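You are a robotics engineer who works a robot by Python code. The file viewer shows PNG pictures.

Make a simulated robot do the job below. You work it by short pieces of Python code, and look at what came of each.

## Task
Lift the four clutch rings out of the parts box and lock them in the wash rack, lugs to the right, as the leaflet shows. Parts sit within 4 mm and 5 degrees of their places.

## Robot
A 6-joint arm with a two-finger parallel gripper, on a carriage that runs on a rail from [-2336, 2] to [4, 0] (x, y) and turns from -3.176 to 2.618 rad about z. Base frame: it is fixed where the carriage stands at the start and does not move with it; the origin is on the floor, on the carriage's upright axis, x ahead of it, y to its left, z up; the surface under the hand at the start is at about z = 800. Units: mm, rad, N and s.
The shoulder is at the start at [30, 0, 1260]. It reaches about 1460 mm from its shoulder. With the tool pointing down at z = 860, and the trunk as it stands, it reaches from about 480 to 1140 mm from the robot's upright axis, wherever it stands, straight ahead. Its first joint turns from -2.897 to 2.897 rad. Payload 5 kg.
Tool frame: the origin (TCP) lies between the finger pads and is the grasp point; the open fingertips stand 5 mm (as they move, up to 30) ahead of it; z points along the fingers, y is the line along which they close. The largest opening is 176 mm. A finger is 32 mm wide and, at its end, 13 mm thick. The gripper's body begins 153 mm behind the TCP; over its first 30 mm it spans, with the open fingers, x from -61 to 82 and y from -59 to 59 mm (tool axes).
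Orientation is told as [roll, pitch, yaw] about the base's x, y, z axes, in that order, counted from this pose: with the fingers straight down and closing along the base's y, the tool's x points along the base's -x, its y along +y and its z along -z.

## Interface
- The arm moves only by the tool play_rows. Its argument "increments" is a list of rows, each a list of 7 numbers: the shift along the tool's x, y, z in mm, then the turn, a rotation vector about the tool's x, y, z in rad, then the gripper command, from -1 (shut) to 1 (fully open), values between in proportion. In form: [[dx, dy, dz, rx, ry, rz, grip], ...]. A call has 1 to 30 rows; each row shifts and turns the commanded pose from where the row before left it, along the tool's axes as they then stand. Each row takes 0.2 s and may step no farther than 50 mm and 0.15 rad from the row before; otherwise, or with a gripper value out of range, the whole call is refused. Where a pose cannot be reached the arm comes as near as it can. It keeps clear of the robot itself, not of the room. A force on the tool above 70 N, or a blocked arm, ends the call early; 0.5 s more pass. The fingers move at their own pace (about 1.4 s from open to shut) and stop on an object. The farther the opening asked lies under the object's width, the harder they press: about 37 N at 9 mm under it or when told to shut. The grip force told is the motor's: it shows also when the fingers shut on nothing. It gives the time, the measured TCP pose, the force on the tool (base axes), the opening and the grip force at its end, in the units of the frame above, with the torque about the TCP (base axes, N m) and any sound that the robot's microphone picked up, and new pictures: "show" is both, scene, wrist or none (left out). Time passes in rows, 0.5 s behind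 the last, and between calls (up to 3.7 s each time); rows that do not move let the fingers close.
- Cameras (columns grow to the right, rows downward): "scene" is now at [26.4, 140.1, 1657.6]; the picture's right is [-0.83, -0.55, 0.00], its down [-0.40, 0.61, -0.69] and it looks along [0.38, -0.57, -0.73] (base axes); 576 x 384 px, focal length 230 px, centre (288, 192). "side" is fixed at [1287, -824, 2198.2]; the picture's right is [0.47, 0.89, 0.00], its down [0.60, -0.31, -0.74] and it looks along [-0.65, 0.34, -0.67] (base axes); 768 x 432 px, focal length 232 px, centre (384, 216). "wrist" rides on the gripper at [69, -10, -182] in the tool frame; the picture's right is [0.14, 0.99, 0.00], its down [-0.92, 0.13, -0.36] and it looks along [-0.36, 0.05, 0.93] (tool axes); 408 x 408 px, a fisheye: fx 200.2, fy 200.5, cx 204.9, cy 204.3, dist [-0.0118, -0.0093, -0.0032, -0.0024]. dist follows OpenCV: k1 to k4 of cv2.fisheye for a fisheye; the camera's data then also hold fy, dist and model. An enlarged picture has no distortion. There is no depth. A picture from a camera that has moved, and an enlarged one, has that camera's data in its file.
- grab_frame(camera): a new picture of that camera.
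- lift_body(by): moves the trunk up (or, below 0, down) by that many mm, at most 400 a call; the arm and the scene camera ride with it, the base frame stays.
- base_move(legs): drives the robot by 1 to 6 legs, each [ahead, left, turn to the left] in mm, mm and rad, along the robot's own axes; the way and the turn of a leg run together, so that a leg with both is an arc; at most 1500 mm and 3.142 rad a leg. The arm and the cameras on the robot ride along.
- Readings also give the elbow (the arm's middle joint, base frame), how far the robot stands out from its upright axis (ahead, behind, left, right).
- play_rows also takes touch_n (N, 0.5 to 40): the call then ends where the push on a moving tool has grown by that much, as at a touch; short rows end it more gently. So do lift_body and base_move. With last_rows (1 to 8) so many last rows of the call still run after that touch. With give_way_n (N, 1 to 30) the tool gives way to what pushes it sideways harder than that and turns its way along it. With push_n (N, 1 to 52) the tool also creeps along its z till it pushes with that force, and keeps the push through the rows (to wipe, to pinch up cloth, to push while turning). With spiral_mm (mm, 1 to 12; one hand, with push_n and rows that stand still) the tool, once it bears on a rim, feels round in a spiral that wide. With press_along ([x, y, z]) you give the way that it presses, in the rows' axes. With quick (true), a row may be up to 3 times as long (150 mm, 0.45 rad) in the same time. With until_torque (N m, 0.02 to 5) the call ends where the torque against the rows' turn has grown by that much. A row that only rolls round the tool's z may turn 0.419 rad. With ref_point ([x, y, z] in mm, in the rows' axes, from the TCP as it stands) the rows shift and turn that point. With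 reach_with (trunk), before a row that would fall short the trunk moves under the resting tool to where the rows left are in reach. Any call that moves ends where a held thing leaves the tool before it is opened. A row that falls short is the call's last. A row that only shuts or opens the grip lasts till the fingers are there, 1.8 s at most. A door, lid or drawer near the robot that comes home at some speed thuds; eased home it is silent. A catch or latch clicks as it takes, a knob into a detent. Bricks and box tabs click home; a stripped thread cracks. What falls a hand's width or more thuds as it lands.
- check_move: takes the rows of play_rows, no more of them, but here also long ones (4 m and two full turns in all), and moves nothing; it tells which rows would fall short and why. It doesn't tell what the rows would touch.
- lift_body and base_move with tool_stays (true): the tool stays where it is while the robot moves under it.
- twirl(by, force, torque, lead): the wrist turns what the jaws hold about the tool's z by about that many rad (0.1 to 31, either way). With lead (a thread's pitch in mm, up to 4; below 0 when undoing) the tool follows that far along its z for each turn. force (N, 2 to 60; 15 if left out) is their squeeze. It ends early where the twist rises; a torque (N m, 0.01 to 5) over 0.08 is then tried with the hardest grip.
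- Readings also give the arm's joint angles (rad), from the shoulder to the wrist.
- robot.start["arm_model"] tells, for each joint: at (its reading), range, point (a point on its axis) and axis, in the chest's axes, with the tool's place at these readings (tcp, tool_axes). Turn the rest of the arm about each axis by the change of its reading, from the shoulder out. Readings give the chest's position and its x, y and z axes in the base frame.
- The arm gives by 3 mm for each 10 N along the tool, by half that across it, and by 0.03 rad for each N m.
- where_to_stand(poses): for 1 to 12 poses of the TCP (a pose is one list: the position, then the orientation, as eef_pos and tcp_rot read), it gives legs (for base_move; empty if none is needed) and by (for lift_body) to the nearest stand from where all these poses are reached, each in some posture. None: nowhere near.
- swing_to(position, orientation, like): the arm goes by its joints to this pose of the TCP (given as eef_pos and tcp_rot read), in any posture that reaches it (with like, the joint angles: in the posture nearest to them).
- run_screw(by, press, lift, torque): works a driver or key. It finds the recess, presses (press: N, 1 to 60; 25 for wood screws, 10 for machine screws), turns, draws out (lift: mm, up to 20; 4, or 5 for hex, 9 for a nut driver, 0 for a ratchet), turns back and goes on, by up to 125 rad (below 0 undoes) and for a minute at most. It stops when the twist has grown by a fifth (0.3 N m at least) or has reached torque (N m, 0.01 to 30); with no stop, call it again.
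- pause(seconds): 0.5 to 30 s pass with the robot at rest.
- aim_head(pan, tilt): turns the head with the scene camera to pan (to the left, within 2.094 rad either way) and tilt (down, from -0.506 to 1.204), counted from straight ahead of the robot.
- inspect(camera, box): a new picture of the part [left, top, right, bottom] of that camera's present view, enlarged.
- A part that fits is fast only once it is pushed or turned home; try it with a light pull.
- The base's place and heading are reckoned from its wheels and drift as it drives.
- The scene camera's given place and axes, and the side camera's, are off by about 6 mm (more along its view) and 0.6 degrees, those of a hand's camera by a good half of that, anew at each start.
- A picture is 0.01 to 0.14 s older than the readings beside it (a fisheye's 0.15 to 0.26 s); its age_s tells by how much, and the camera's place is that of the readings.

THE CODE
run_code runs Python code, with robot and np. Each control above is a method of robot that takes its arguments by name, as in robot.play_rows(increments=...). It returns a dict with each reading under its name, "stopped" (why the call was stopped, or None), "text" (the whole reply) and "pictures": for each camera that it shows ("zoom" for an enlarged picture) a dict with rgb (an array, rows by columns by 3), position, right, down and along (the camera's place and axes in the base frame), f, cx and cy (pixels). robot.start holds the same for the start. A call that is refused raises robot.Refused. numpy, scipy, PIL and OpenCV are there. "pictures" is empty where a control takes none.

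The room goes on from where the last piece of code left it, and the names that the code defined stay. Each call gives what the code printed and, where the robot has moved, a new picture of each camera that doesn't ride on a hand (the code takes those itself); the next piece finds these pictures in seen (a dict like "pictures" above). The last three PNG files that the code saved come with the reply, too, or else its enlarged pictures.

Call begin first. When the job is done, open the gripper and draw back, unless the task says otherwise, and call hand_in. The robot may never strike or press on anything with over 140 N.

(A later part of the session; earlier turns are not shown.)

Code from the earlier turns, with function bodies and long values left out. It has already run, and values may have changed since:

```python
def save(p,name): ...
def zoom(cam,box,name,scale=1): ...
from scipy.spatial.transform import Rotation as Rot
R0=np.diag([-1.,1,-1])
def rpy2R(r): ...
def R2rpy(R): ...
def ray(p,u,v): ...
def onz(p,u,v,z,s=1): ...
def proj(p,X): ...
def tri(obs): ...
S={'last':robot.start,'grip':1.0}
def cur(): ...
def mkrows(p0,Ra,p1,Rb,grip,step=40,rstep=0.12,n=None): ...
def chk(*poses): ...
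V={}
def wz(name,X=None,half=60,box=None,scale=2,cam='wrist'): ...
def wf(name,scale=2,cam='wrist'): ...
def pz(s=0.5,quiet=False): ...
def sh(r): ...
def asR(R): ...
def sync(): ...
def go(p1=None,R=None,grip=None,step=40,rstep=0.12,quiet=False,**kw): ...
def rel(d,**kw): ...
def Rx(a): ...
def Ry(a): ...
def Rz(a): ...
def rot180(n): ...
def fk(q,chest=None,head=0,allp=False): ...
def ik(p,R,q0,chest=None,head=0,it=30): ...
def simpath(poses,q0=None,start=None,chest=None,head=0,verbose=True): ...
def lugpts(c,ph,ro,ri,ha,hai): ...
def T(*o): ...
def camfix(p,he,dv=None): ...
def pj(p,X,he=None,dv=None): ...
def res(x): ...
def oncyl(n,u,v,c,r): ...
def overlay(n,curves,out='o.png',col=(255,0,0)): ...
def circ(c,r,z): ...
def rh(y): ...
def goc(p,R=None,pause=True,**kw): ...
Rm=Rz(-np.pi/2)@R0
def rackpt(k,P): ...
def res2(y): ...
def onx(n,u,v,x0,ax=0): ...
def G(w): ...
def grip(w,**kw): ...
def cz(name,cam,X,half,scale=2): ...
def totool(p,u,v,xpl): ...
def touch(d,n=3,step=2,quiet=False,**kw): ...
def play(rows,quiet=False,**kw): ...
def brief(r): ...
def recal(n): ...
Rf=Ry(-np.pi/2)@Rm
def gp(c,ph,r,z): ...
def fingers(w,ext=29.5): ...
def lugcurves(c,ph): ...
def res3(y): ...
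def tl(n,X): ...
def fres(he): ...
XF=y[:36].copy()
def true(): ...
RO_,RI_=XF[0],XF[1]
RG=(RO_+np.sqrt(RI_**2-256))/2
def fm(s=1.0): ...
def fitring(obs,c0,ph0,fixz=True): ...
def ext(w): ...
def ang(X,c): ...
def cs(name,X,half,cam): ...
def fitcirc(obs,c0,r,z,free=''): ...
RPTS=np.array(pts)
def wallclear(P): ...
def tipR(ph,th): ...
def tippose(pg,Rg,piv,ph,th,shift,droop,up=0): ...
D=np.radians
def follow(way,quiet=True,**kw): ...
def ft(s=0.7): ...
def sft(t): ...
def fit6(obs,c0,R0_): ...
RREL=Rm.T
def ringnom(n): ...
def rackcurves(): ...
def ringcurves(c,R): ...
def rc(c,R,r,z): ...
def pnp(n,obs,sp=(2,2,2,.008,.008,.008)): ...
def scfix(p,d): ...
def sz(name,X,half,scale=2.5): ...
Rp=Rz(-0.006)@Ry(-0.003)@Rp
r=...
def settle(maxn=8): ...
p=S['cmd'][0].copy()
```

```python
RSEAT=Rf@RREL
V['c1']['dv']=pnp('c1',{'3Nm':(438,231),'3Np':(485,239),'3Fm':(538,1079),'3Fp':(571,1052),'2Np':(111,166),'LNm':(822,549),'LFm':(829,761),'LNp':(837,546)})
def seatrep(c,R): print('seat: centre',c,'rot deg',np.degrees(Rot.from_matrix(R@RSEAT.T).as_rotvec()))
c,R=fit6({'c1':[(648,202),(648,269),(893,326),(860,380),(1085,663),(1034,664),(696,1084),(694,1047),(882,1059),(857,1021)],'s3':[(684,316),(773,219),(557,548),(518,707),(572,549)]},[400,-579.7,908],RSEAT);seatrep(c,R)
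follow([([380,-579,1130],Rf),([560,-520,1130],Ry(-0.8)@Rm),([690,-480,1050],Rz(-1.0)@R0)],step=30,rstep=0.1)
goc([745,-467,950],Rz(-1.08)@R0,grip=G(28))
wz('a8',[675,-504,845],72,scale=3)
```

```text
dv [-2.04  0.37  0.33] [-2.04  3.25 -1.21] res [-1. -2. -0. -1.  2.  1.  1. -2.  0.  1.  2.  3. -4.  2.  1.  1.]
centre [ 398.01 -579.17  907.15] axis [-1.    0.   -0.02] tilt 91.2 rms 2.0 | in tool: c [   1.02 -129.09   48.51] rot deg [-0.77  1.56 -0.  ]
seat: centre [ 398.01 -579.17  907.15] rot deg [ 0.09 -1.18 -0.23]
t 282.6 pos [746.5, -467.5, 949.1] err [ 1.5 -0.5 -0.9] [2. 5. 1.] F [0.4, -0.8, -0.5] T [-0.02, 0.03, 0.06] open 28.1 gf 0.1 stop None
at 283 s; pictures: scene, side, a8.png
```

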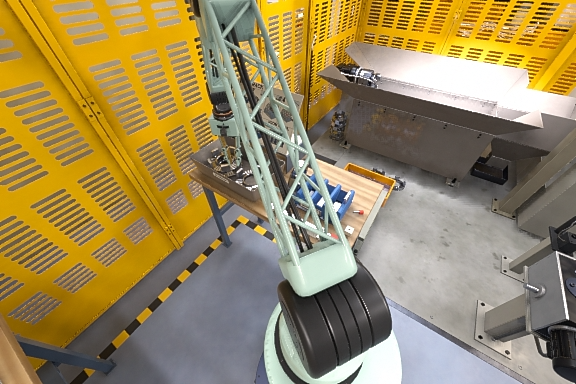

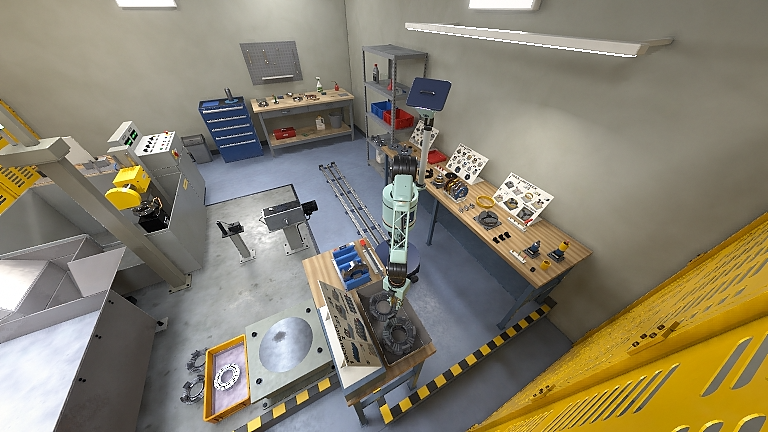

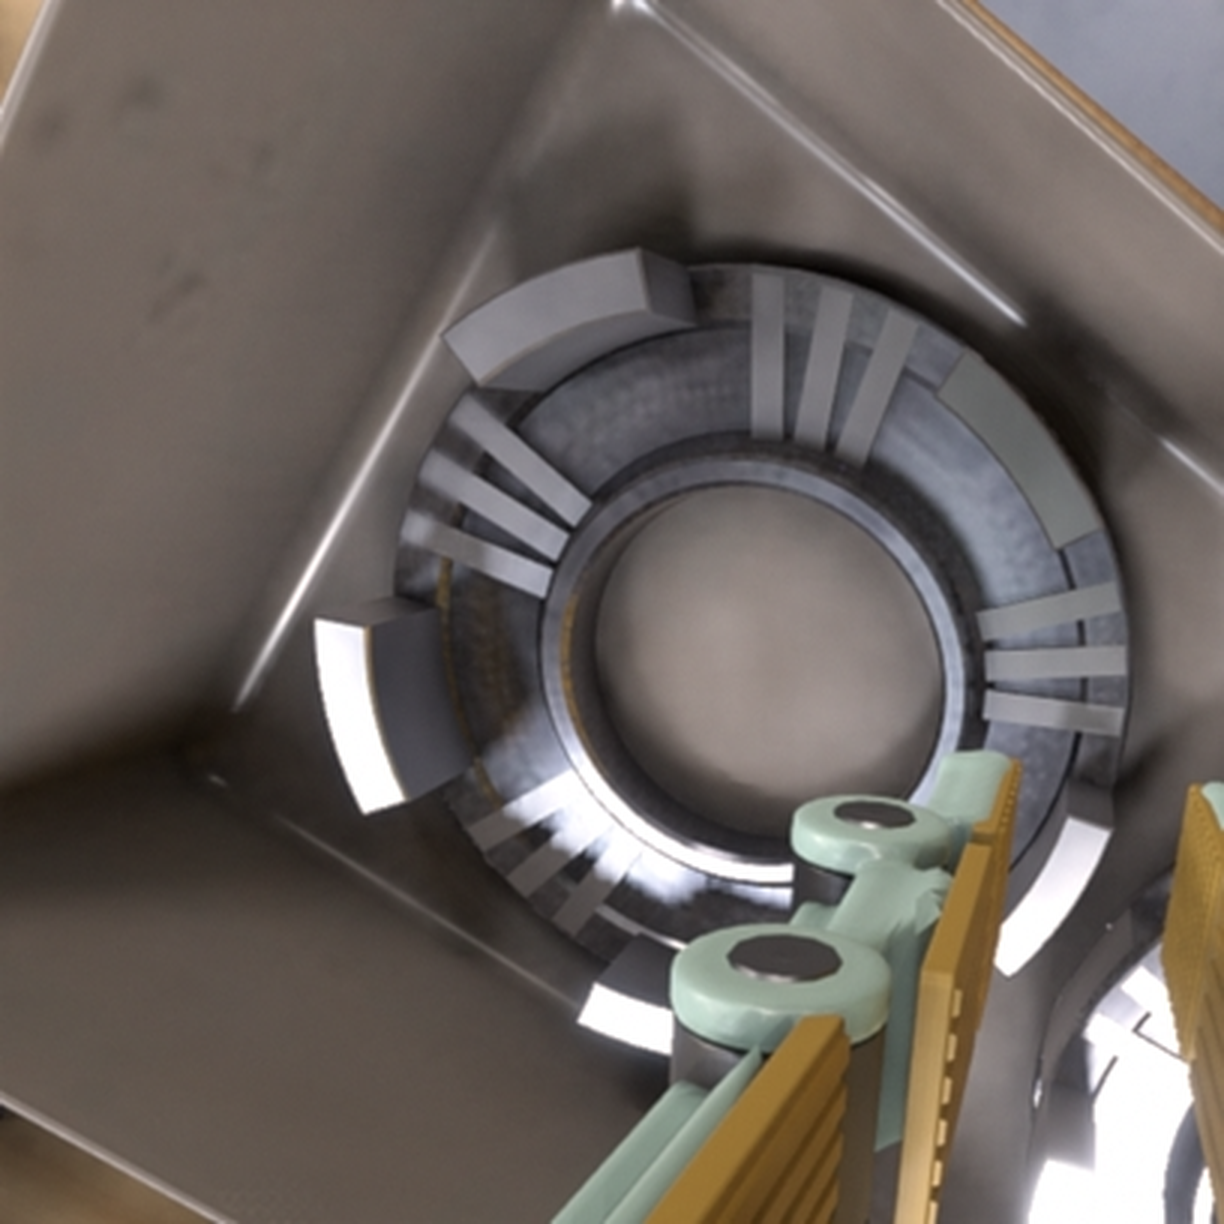

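```python
A1,phA1=fitring({'a8':[(637,248),(442,335),(645,310),(479,386),(315,619),(366,626),(363,814),(405,801),(1113,829),(1010,977),(966,348),(1102,528),(937,393),(1059,550),(579,1021)]},[675.5,-503.5,850],D(-0.6),fixz=False)
B=XF[8:11].copy();phB=XF[11]-3*2*np.pi/5;print(B,np.degrees(phB))
pg,Rg=gp(B,phB,RG,888.7)
goc([800,-490,1000],Rg,quiet=True);goc(pg+[0,0,70],Rg,grip=G(21))
wz('b4',B+[25,0,0],75,scale=3);overlay('b4',lugcurves(B,phB),'o.png')
```

```text
fit [ 674.65 -502.15    0.05  847.58] 2.7434353096258626 rms 1.6061047153989767
[ 868.5  -509.82  891.61] -6.488414237438652
t 286.7 pos [950.1, -519.1, 959.2] err [-0.3  0.   0.5] [ 3. 18.  3.] F [0.5, -1.3, -0.3] T [0.0, 0.08, 0.03] open 21.2 gf 0.0 stop None
at 287 s; pictures: scene, side, b4.png, o.png
```

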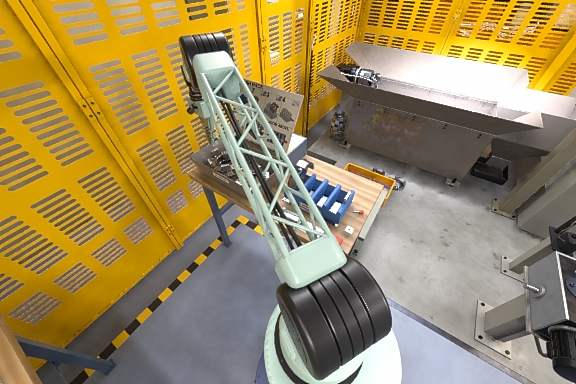

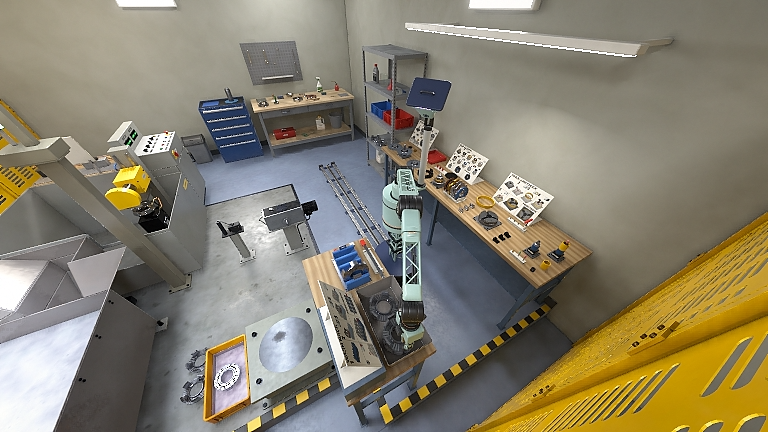

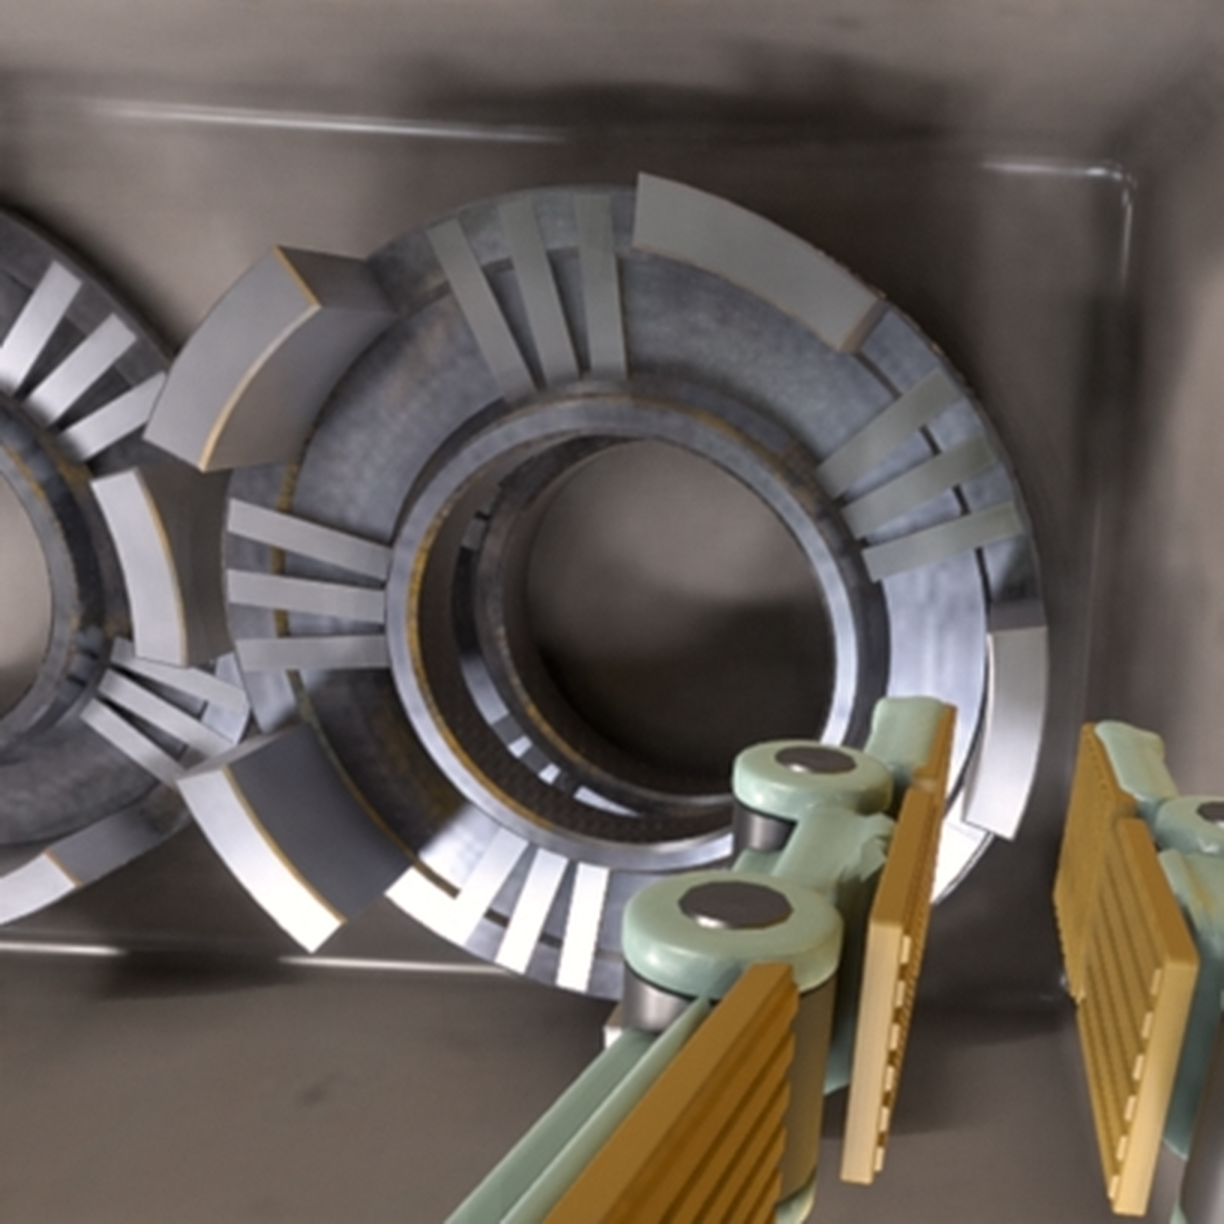

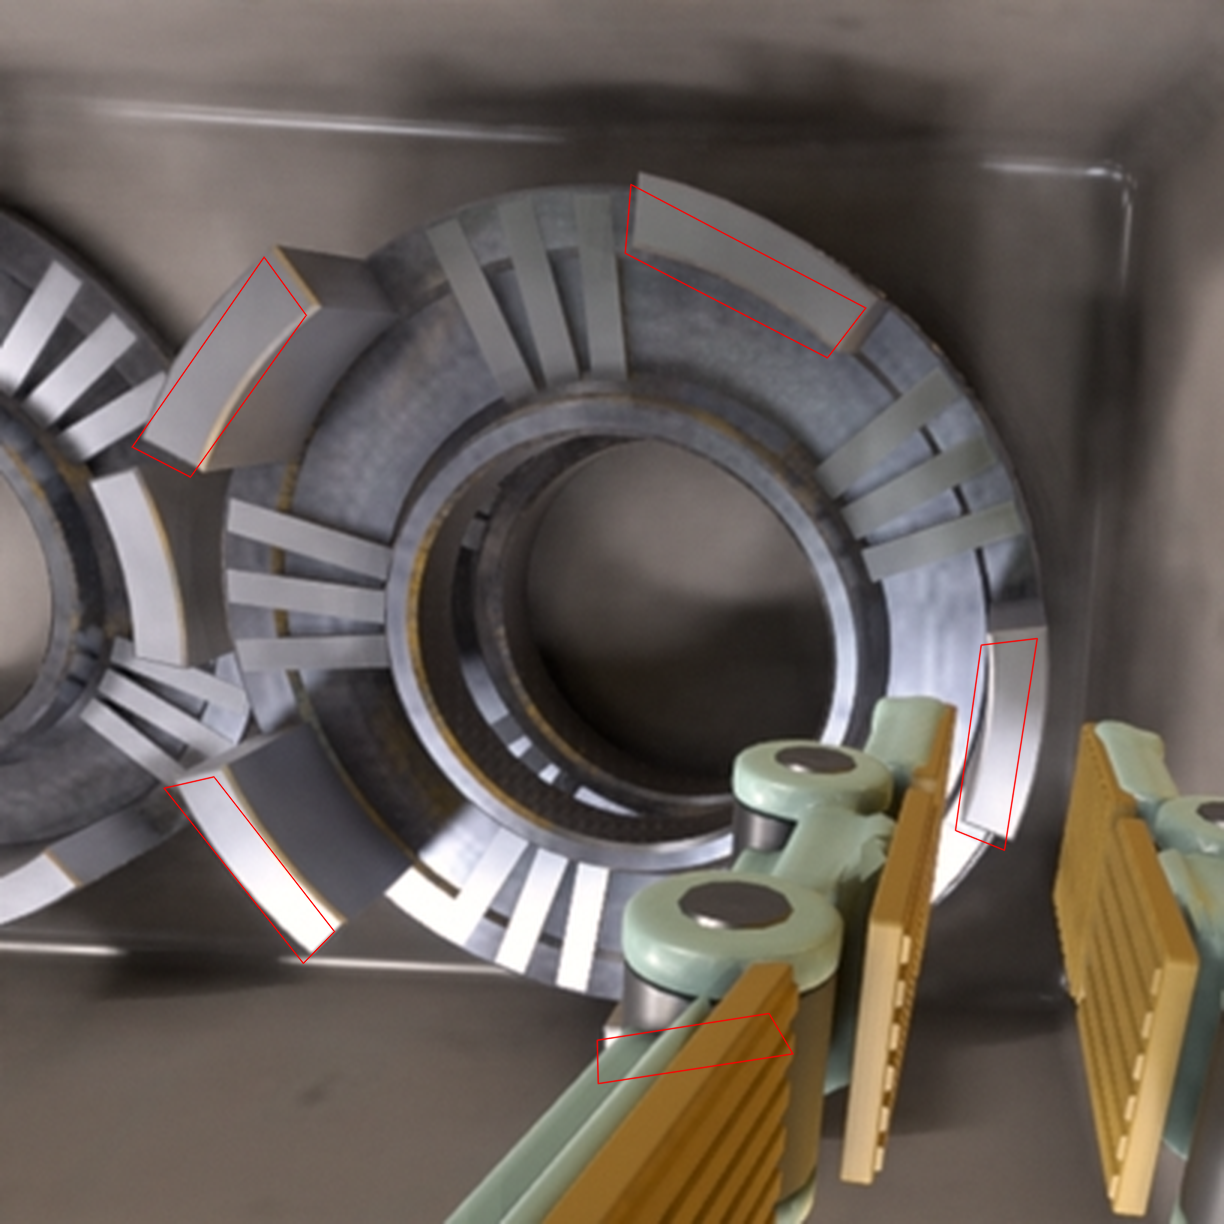

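```python
B,phB=fitring({'b4':[(276,245),(143,438),(319,306),(203,473),(640,173),(635,244),(877,298),(839,351),(1046,627),(988,632),(1013,839),(964,819),(177,780),(226,768),(312,952),(344,921)]},B,phB)
B=B*0.7+XF[8:11]*0.3
pg,Rg=gp(B,phB,RG,888.7);uB=np.array([np.cos(phB),np.sin(phB),0])
goc(pg+[0,0,37],Rg,step=8)
wz('h3',pg+[0,0,0]+uB*12,48,scale=3)
P=pg+uB*(RO_-RG)+[0,0,2.6]
print(tl('h3',[0,0,0])-S['cmd'][0])
overlay('h3',lugcurves(B,phB)+[[[995,-400,906],[992,-630,906]]],'o.png')
```

```text
fit [ 870.72 -508.08   -0.11] -6.374253760364122 rms 2.4702094091861992
t 288.7 pos [952.9, -518.1, 925.8] err [ 0.9 -0.3  0.1] [-0.  5.  0.] F [0.7, 0.3, 1.1] T [0.02, 0.02, -0.02] open 21.2 gf 0.1 stop None
[ 1.54  0.54 -0.6 ]
at 289 s; pictures: scene, side, h3.png, o.png
```

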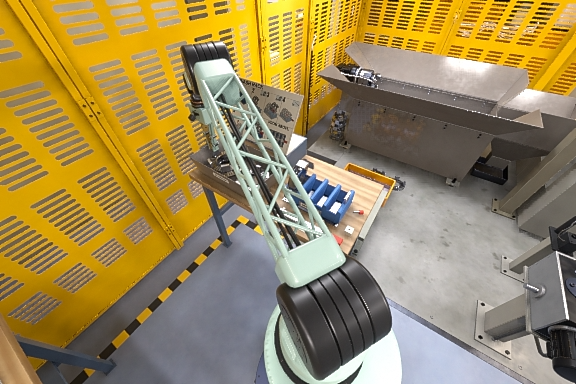

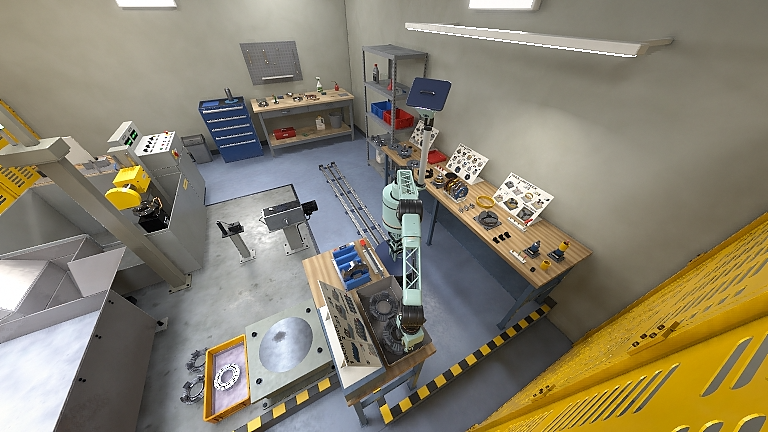

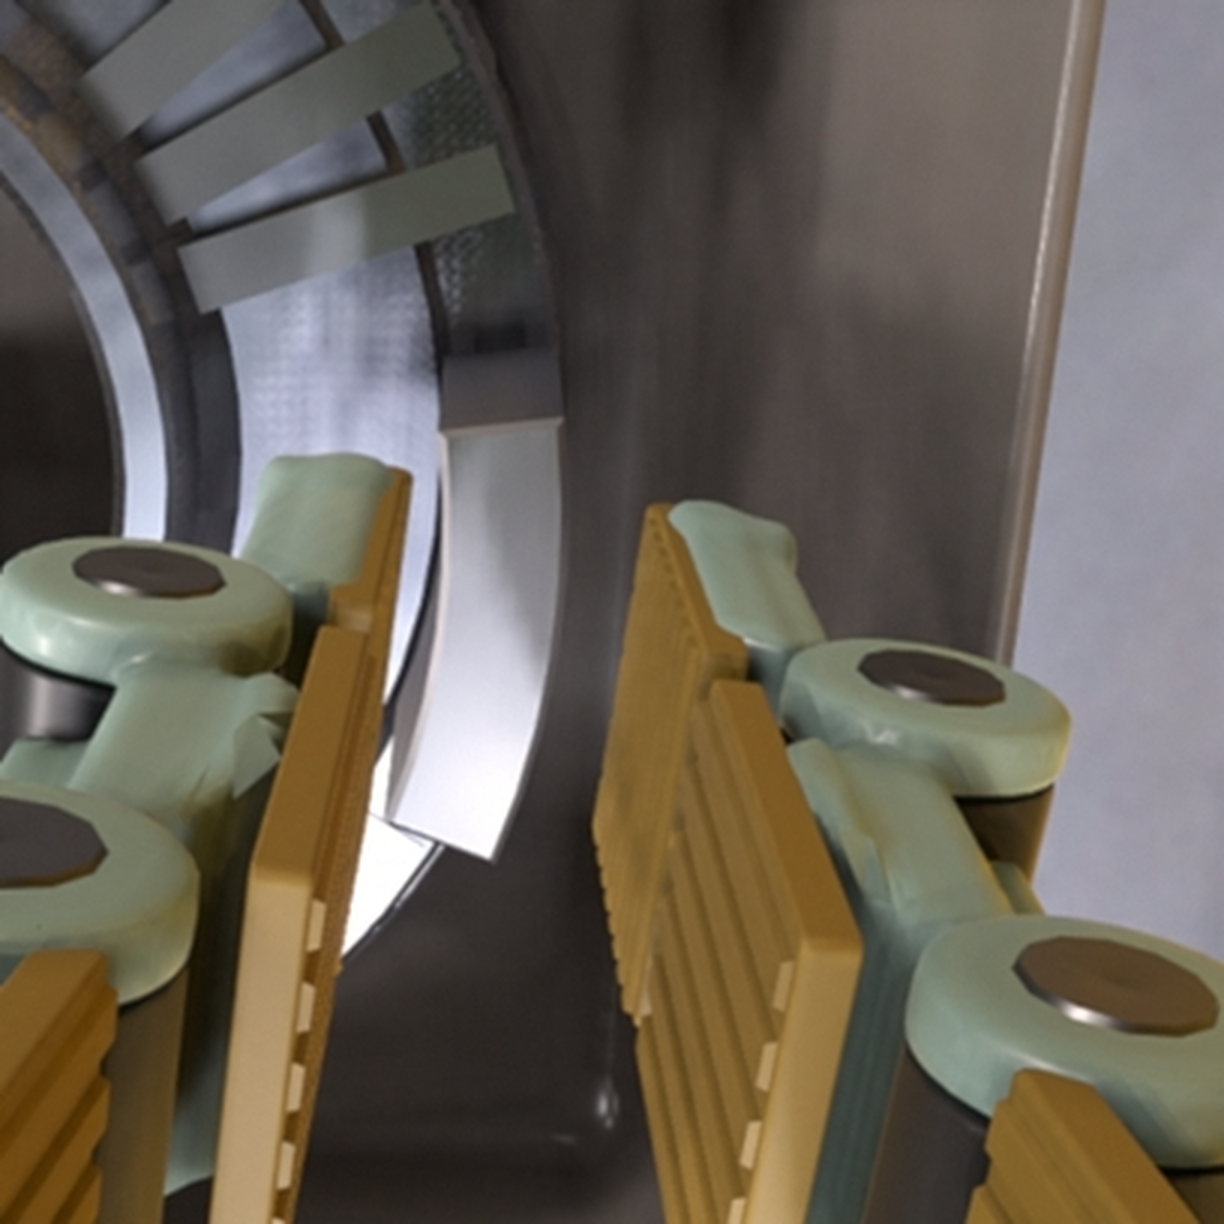

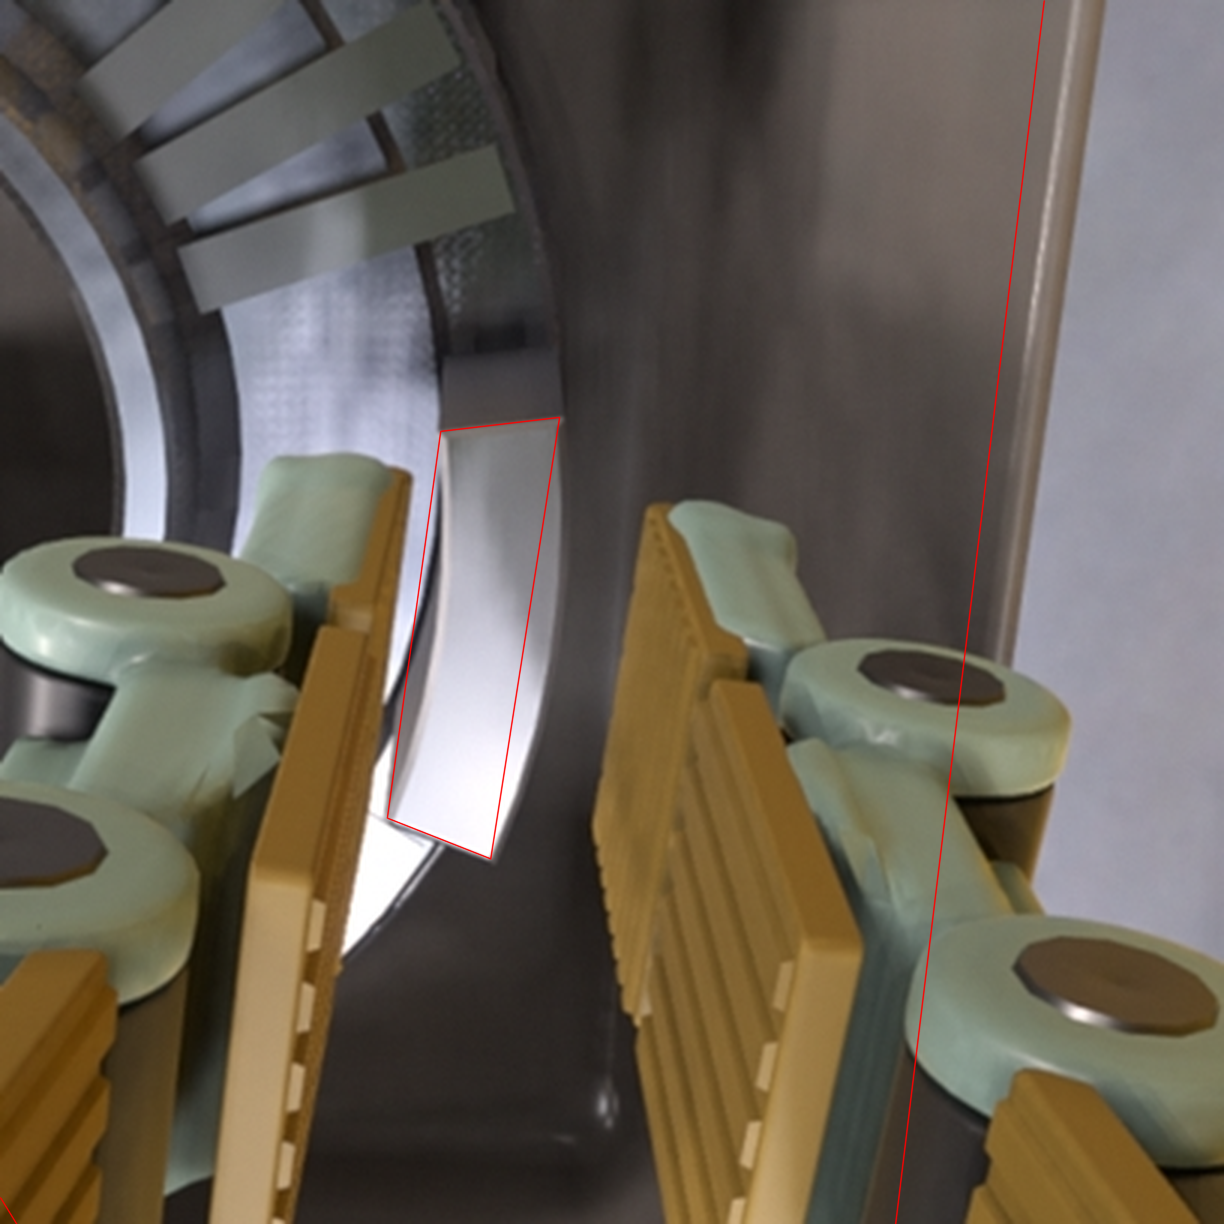

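```python
p,R=S['cmd'];S['cmd']=(p+[1.2,0.2,0],R)
goc(pg+[0,0,35],Rg,step=5)
r=touch([0,0,-39],3,2)
print(S['cmd'][0])
assert S['cmd'][0][2]<890
go([pg[0],pg[1],S['cmd'][0][2]+1.3],step=5,quiet=True);pz(0.5)
pg=S['cmd'][0].copy();piv=B-uB*RO_+[0,0,-41]
grip(16.5);grip(None);ft()
def sft(t): return 6*min(1,max(0,(t-3)/12))
simpath([tippose(pg,Rg,piv,phB,D(t),6,0) for t in(15,30,40,50)]+[([800,-520,1115],tipR(phB,D(90))@Rg),([560,-540,1160],Rf),([335,-579,1160],Rf)])
for a,b in((0,6),(6,15),(15,30)):
    follow([tippose(pg,Rg,piv,phB,D(t),sft(t),0) for t in np.arange(a+1.5,b+.1,1.5)]);ft()
wz('k6',S['cmd'][0]+S['cmd'][1]@[0,-RG,0],85,scale=3);cz('s1','side',B+[0,0,30],28,1.6)
```

```text
t 289.7 pos [951.5, -518.7, 923.0] err [-0.5 -0.9 -0.7] [-0.  5.  0.] F [0.0, 0.7, 0.2] T [0.07, 0.0, 0.0] open 21.2 gf 0.0 stop None
t 295.0 pos [951.8, -519.0, 886.6] err [-0.2 -1.2  0.6] [-0.  5.  0.] F [-0.1, 0.1, 0.9] T [0.03, -0.02, 0.0] open 20.8 gf 0.1 stop stopped in row 20: the force on the tool changed by as much as was ask
[ 951.97 -517.76  885.98]
pause [952.1, -519.3, 887.6] [-0.005, -0.001, -1.682] [0.0, 0.6, -1.1] [0.0, 0.0, 0.0] 21.5 0.0
t 296.5 pos [952.1, -519.3, 887.6] err [ 0.1 -1.5  0.3] [-0.  5.  0.] F [0.4, -0.3, -0.6] T [0.02, 0.0, 0.0] open 16.2 gf 0.1 stop None
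    ['mean force: [-0.05, -0.12, 0.12]']
t 297.1 pos [951.8, -519.3, 887.5] err [-0.2 -1.5  0.2] [-0.  5.  0.] F [-0.5, -1.3, -0.8] T [-0.21, 0.08, -0.15] open 14.1 gf 36.1 stop None
    ['mean force: [-0.69, 0.32, 0.31]']
  F [-1.1 -1.  -0.1] Ftool [-1.12 -0.98  0.11] Ttool [ 0.04 -0.24  0.22] open 13.8 err [-0.1 -1.4  0.2] [ 5. -1. -0.]
  -> [ 942.71 -516.72  930.3 ] q [0.55 1.07 1.24 0.19 0.61 0.98] margin 0.86 min|q5| 0.61 maxjump 0.10 err 0.0000
  -> [ 916.93 -513.84  967.9 ] q [0.6  0.95 1.54 0.93 0.3  0.23] margin 1.02 min|q5| 0.30 maxjump 0.24 err 0.0000
  -> [ 894.73 -511.36  988.66] q [ 0.64  0.9   1.71  1.84  0.35 -0.71] margin 0.86 min|q5| 0.28 maxjump 0.34 err 0.0000
  -> [ 869.29 -508.52 1005.22] q [ 0.69  0.89  1.85  2.25  0.57 -1.16] margin 0.61 min|q5| 0.41 maxjump 0.20 err 0.0000
  -> [ 800. -520. 1115.] q [ 0.83  0.99  2.07  2.42  1.5  -1.51] margin 0.44 min|q5| 0.64 maxjump 0.07 err 0.0000
  -> [ 560. -540. 1160.] q [ 1.22  0.89  2.26  1.92  1.57 -1.58] margin 0.31 min|q5| 1.52 maxjump 0.04 err 0.0000
  -> [ 335. -579. 1160.] q [ 1.62  0.9   2.25  1.52  1.57 -1.57] margin 0.29 min|q5| 1.57 maxjump 0.04 err 0.0000
  F [ -3.4  -0.1 -10.8] Ftool [-0.46 -4.42 10.42] Ttool [ 0.07 -0.   -0.04] open 13.8 err [-1.4 -0.8 -3.3] [ 6. -2. -0.]
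  F [ -1.8  -0.6 -11.8] Ftool [-0.82 -4.66 10.97] Ttool [ 0.05 -0.   -0.01] open 13.8 err [ 0.7 -0.1 -0.9] [5. 2. 1.]
  F [ 2.5 -0.6 -8.7] Ftool [-0.35 -2.06  8.83] Ttool [ 0.02 -0.02 -0.11] open 13.8 err [ 1.2 -1.1  0.9] [9. 3. 2.]
at 305 s; pictures: scene, side, k6.png, s1.png
```

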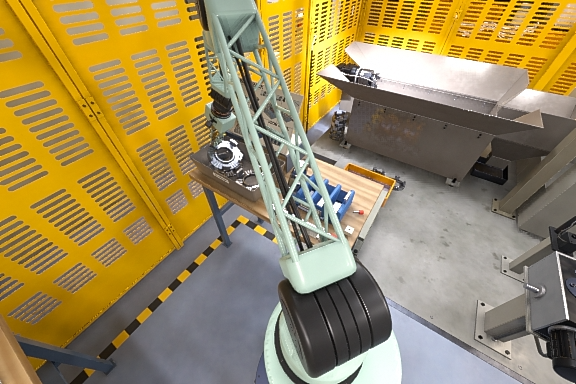

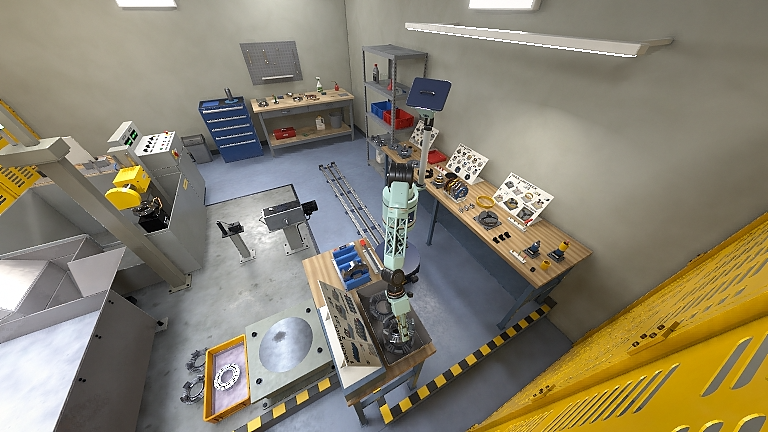

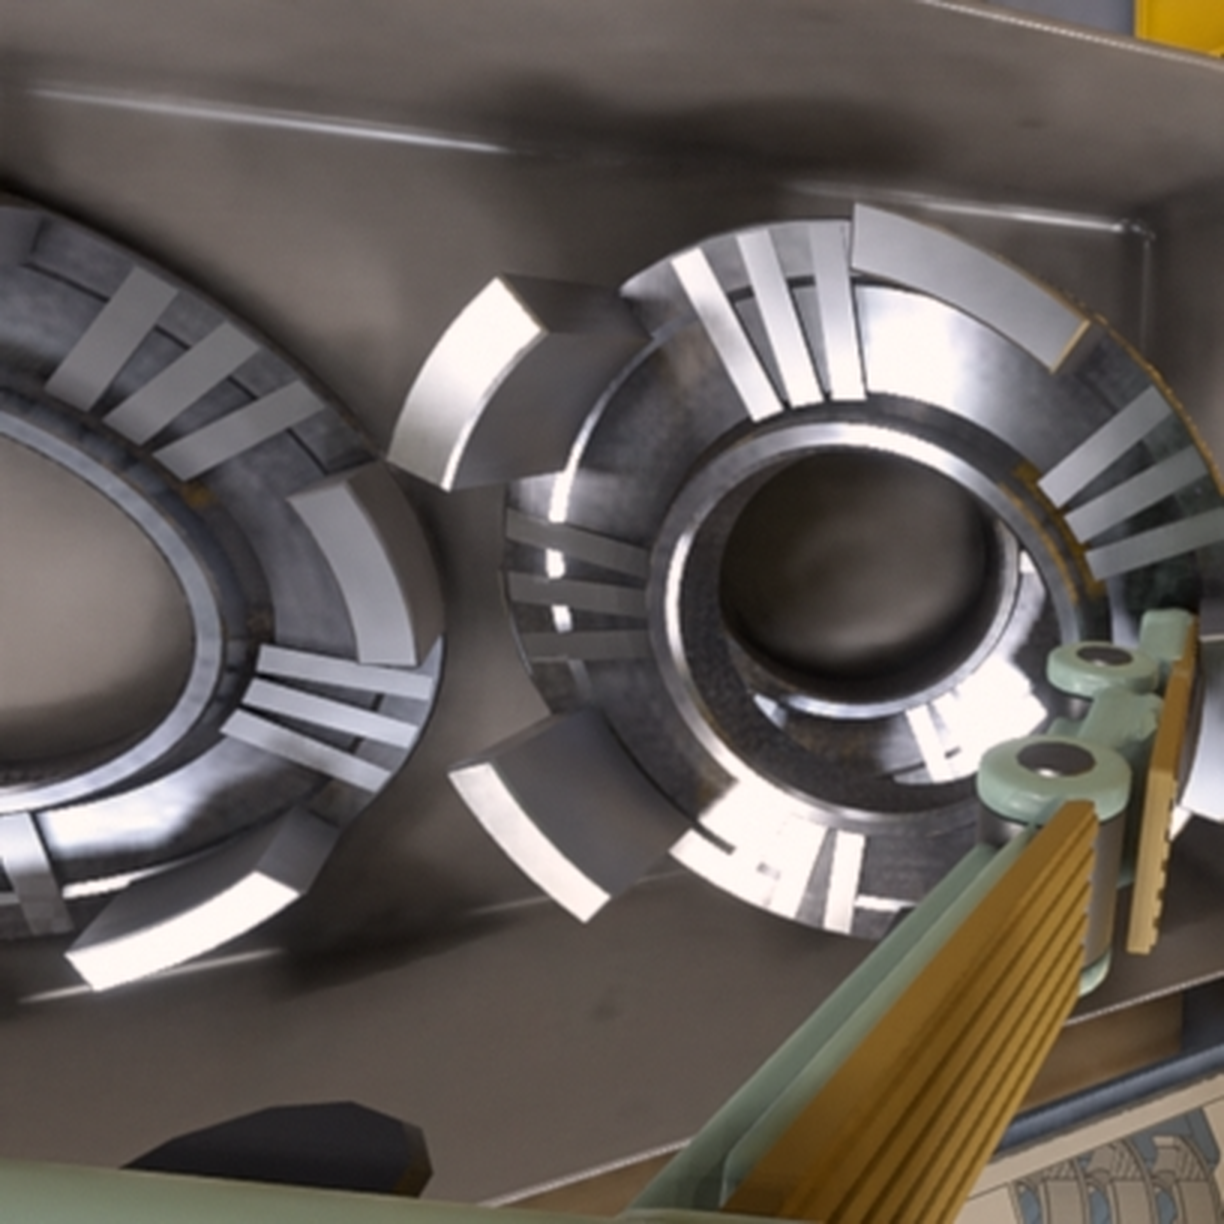

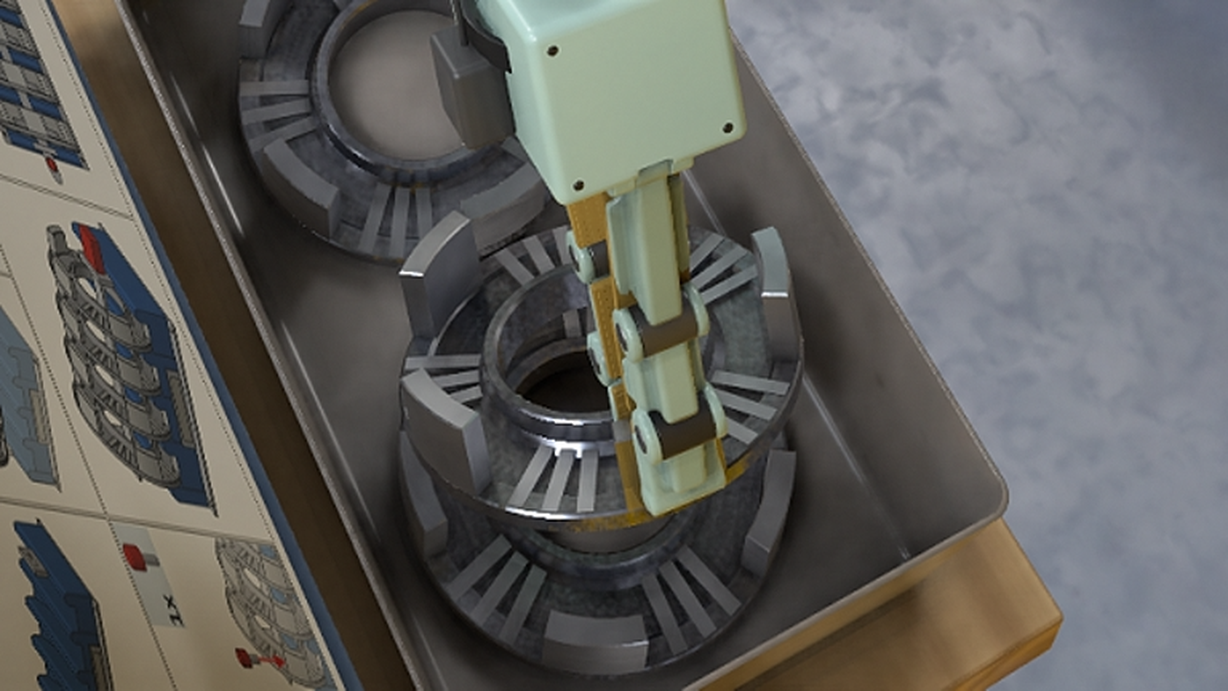

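```python
c,R=fit6({'k6':[(499,277),(387,457),(545,329),(447,491),(855,203),(852,267),(1089,321),(1056,371),(449,772),(491,763),(586,922),(610,898)]},*ringnom('k6'))
pv=c+R@[-RO_,0,-41];print('pivot',pv,'shift',(pv-piv)@uB,'wall',wallclear(RPTS@R.T+c))
follow([tippose(pg,Rg,piv,phB,D(t),6+(t-30)/10,0) for t in np.arange(30.75,42.1,.75)]);ft()
for a,b in((42,48),(48,54)):
    follow([tippose(pg,Rg,piv,phB,D(t),7.2,D((t-42)/12*4)) for t in np.arange(a+1,b+.1,1)]);r=ft()
for i in range(3):
    follow([tippose(pg,Rg,piv,phB,D(54+(i+1)),7.2,D(4),4*(i+1))],step=2);r=ft()
    assert abs(r['opening']-13.8)<1.5
assert r['wrist_force'][2]<-17
p=S['cmd'][0];print(p)
follow([([p[0],p[1],1072],tipR(phB,D(68))@Rg),([p[0]-20,p[1],1120],tipR(phB,D(90))@Rg)],step=6,rstep=0.035);ft()
```

```text
centre [ 848.05 -506.33  930.72] axis [-0.5   0.04  0.87] tilt 30.0 rms 1.8 | in tool: c [ -0.51 -81.7   -2.04] rot deg [-0.44  0.46 -0.08]
pivot [ 792.12 -499.54  850.95] shift 10.182145025242349 wall [219.04  60.57  31.48  38.57]
  F [ 0.9  0.1 -9.7] Ftool [ 0.2  -5.79  7.83] Ttool [0.1  0.01 0.01] open 13.8 err [ 0.9 -1.3  1.9] [ 5.  2. -2.]
  F [ 1.7 -1.  -7.9] Ftool [-0.82 -4.4   6.8 ] Ttool [-0.   -0.05 -0.11] open 13.8 err [ 1.  -1.8  1.7] [5. 2. 1.]
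  F [ -0.6   0.2 -14.9] Ftool [  0.09 -11.77   9.16] Ttool [-0.09 -0.03  0.01] open 13.8 err [-0.1 -2.1 -0.1] [5. 1. 3.]
  F [ -0.2  -0.5 -19.7] Ftool [ -0.62 -15.53  12.12] Ttool [-0.46 -0.01 -0.  ] open 14.0 err [ 1.3 -1.7 -1.2] [-11.   3.   4.]
  F [ -0.3   0.1 -19.5] Ftool [ -0.05 -15.63  11.66] Ttool [-0.41 -0.01  0.04] open 14.0 err [ 1.4 -2.  -0.6] [-6.  3.  5.]
  F [  1.1   0.8 -18.7] Ftool [  0.86 -14.38  12.  ] Ttool [-0.35  0.05  0.07] open 14.0 err [ 0.7 -1.6 -0.1] [-4.  1.  3.]
[ 851.7  -506.55 1026.85]
  F [  0.3  -0.1 -19.6] Ftool [ -0.12 -19.59   0.64] Ttool [ 0.62 -0.    0.01] open 13.7 err [ 0.9 -1.1 -0. ] [17.  0.  3.]
at 324 s; pictures: scene, side
```

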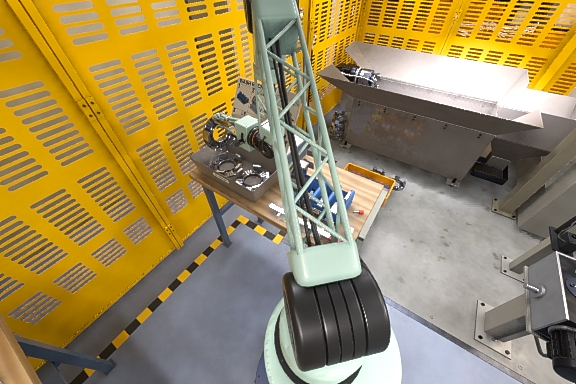

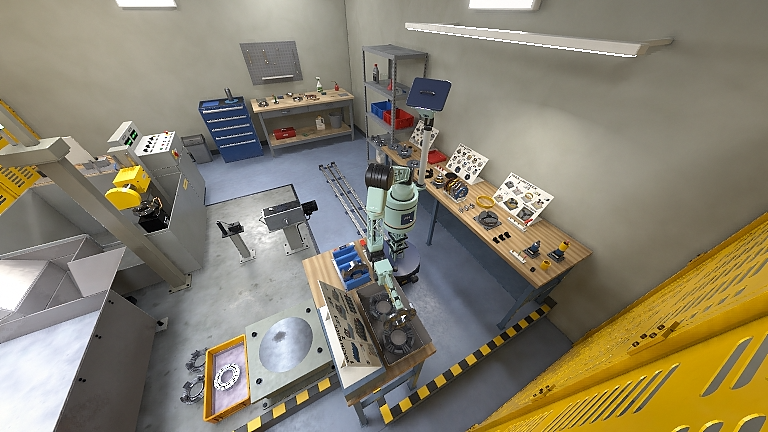

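```python
Rp=Rz(-0.01)@Ry(-0.004)@Rf
follow([([760,-520,1200],Rf),([560,-560,1200],Rf),([332,-579,1200],Rp),([332,-579,1110],Rp)],step=15,rstep=0.05)
follow([([333,-579,1068],Rp)],step=6);ft()
wz('k9',S['cmd'][0]+S['cmd'][1]@[0,-RG-15,0],85,scale=3)
sz('s3',[347,-579,945],28)
```

```text
F [  0.3   0.  -19.7] Ftool [ -0.06 -19.7    0.36] Ttool [ 0.59 -0.01  0.03] open 13.7 err [ 1.  -1.6  2.2] [ 7. -0.  3.]
at 337 s; pictures: scene, side, k9.png, s3.png
```

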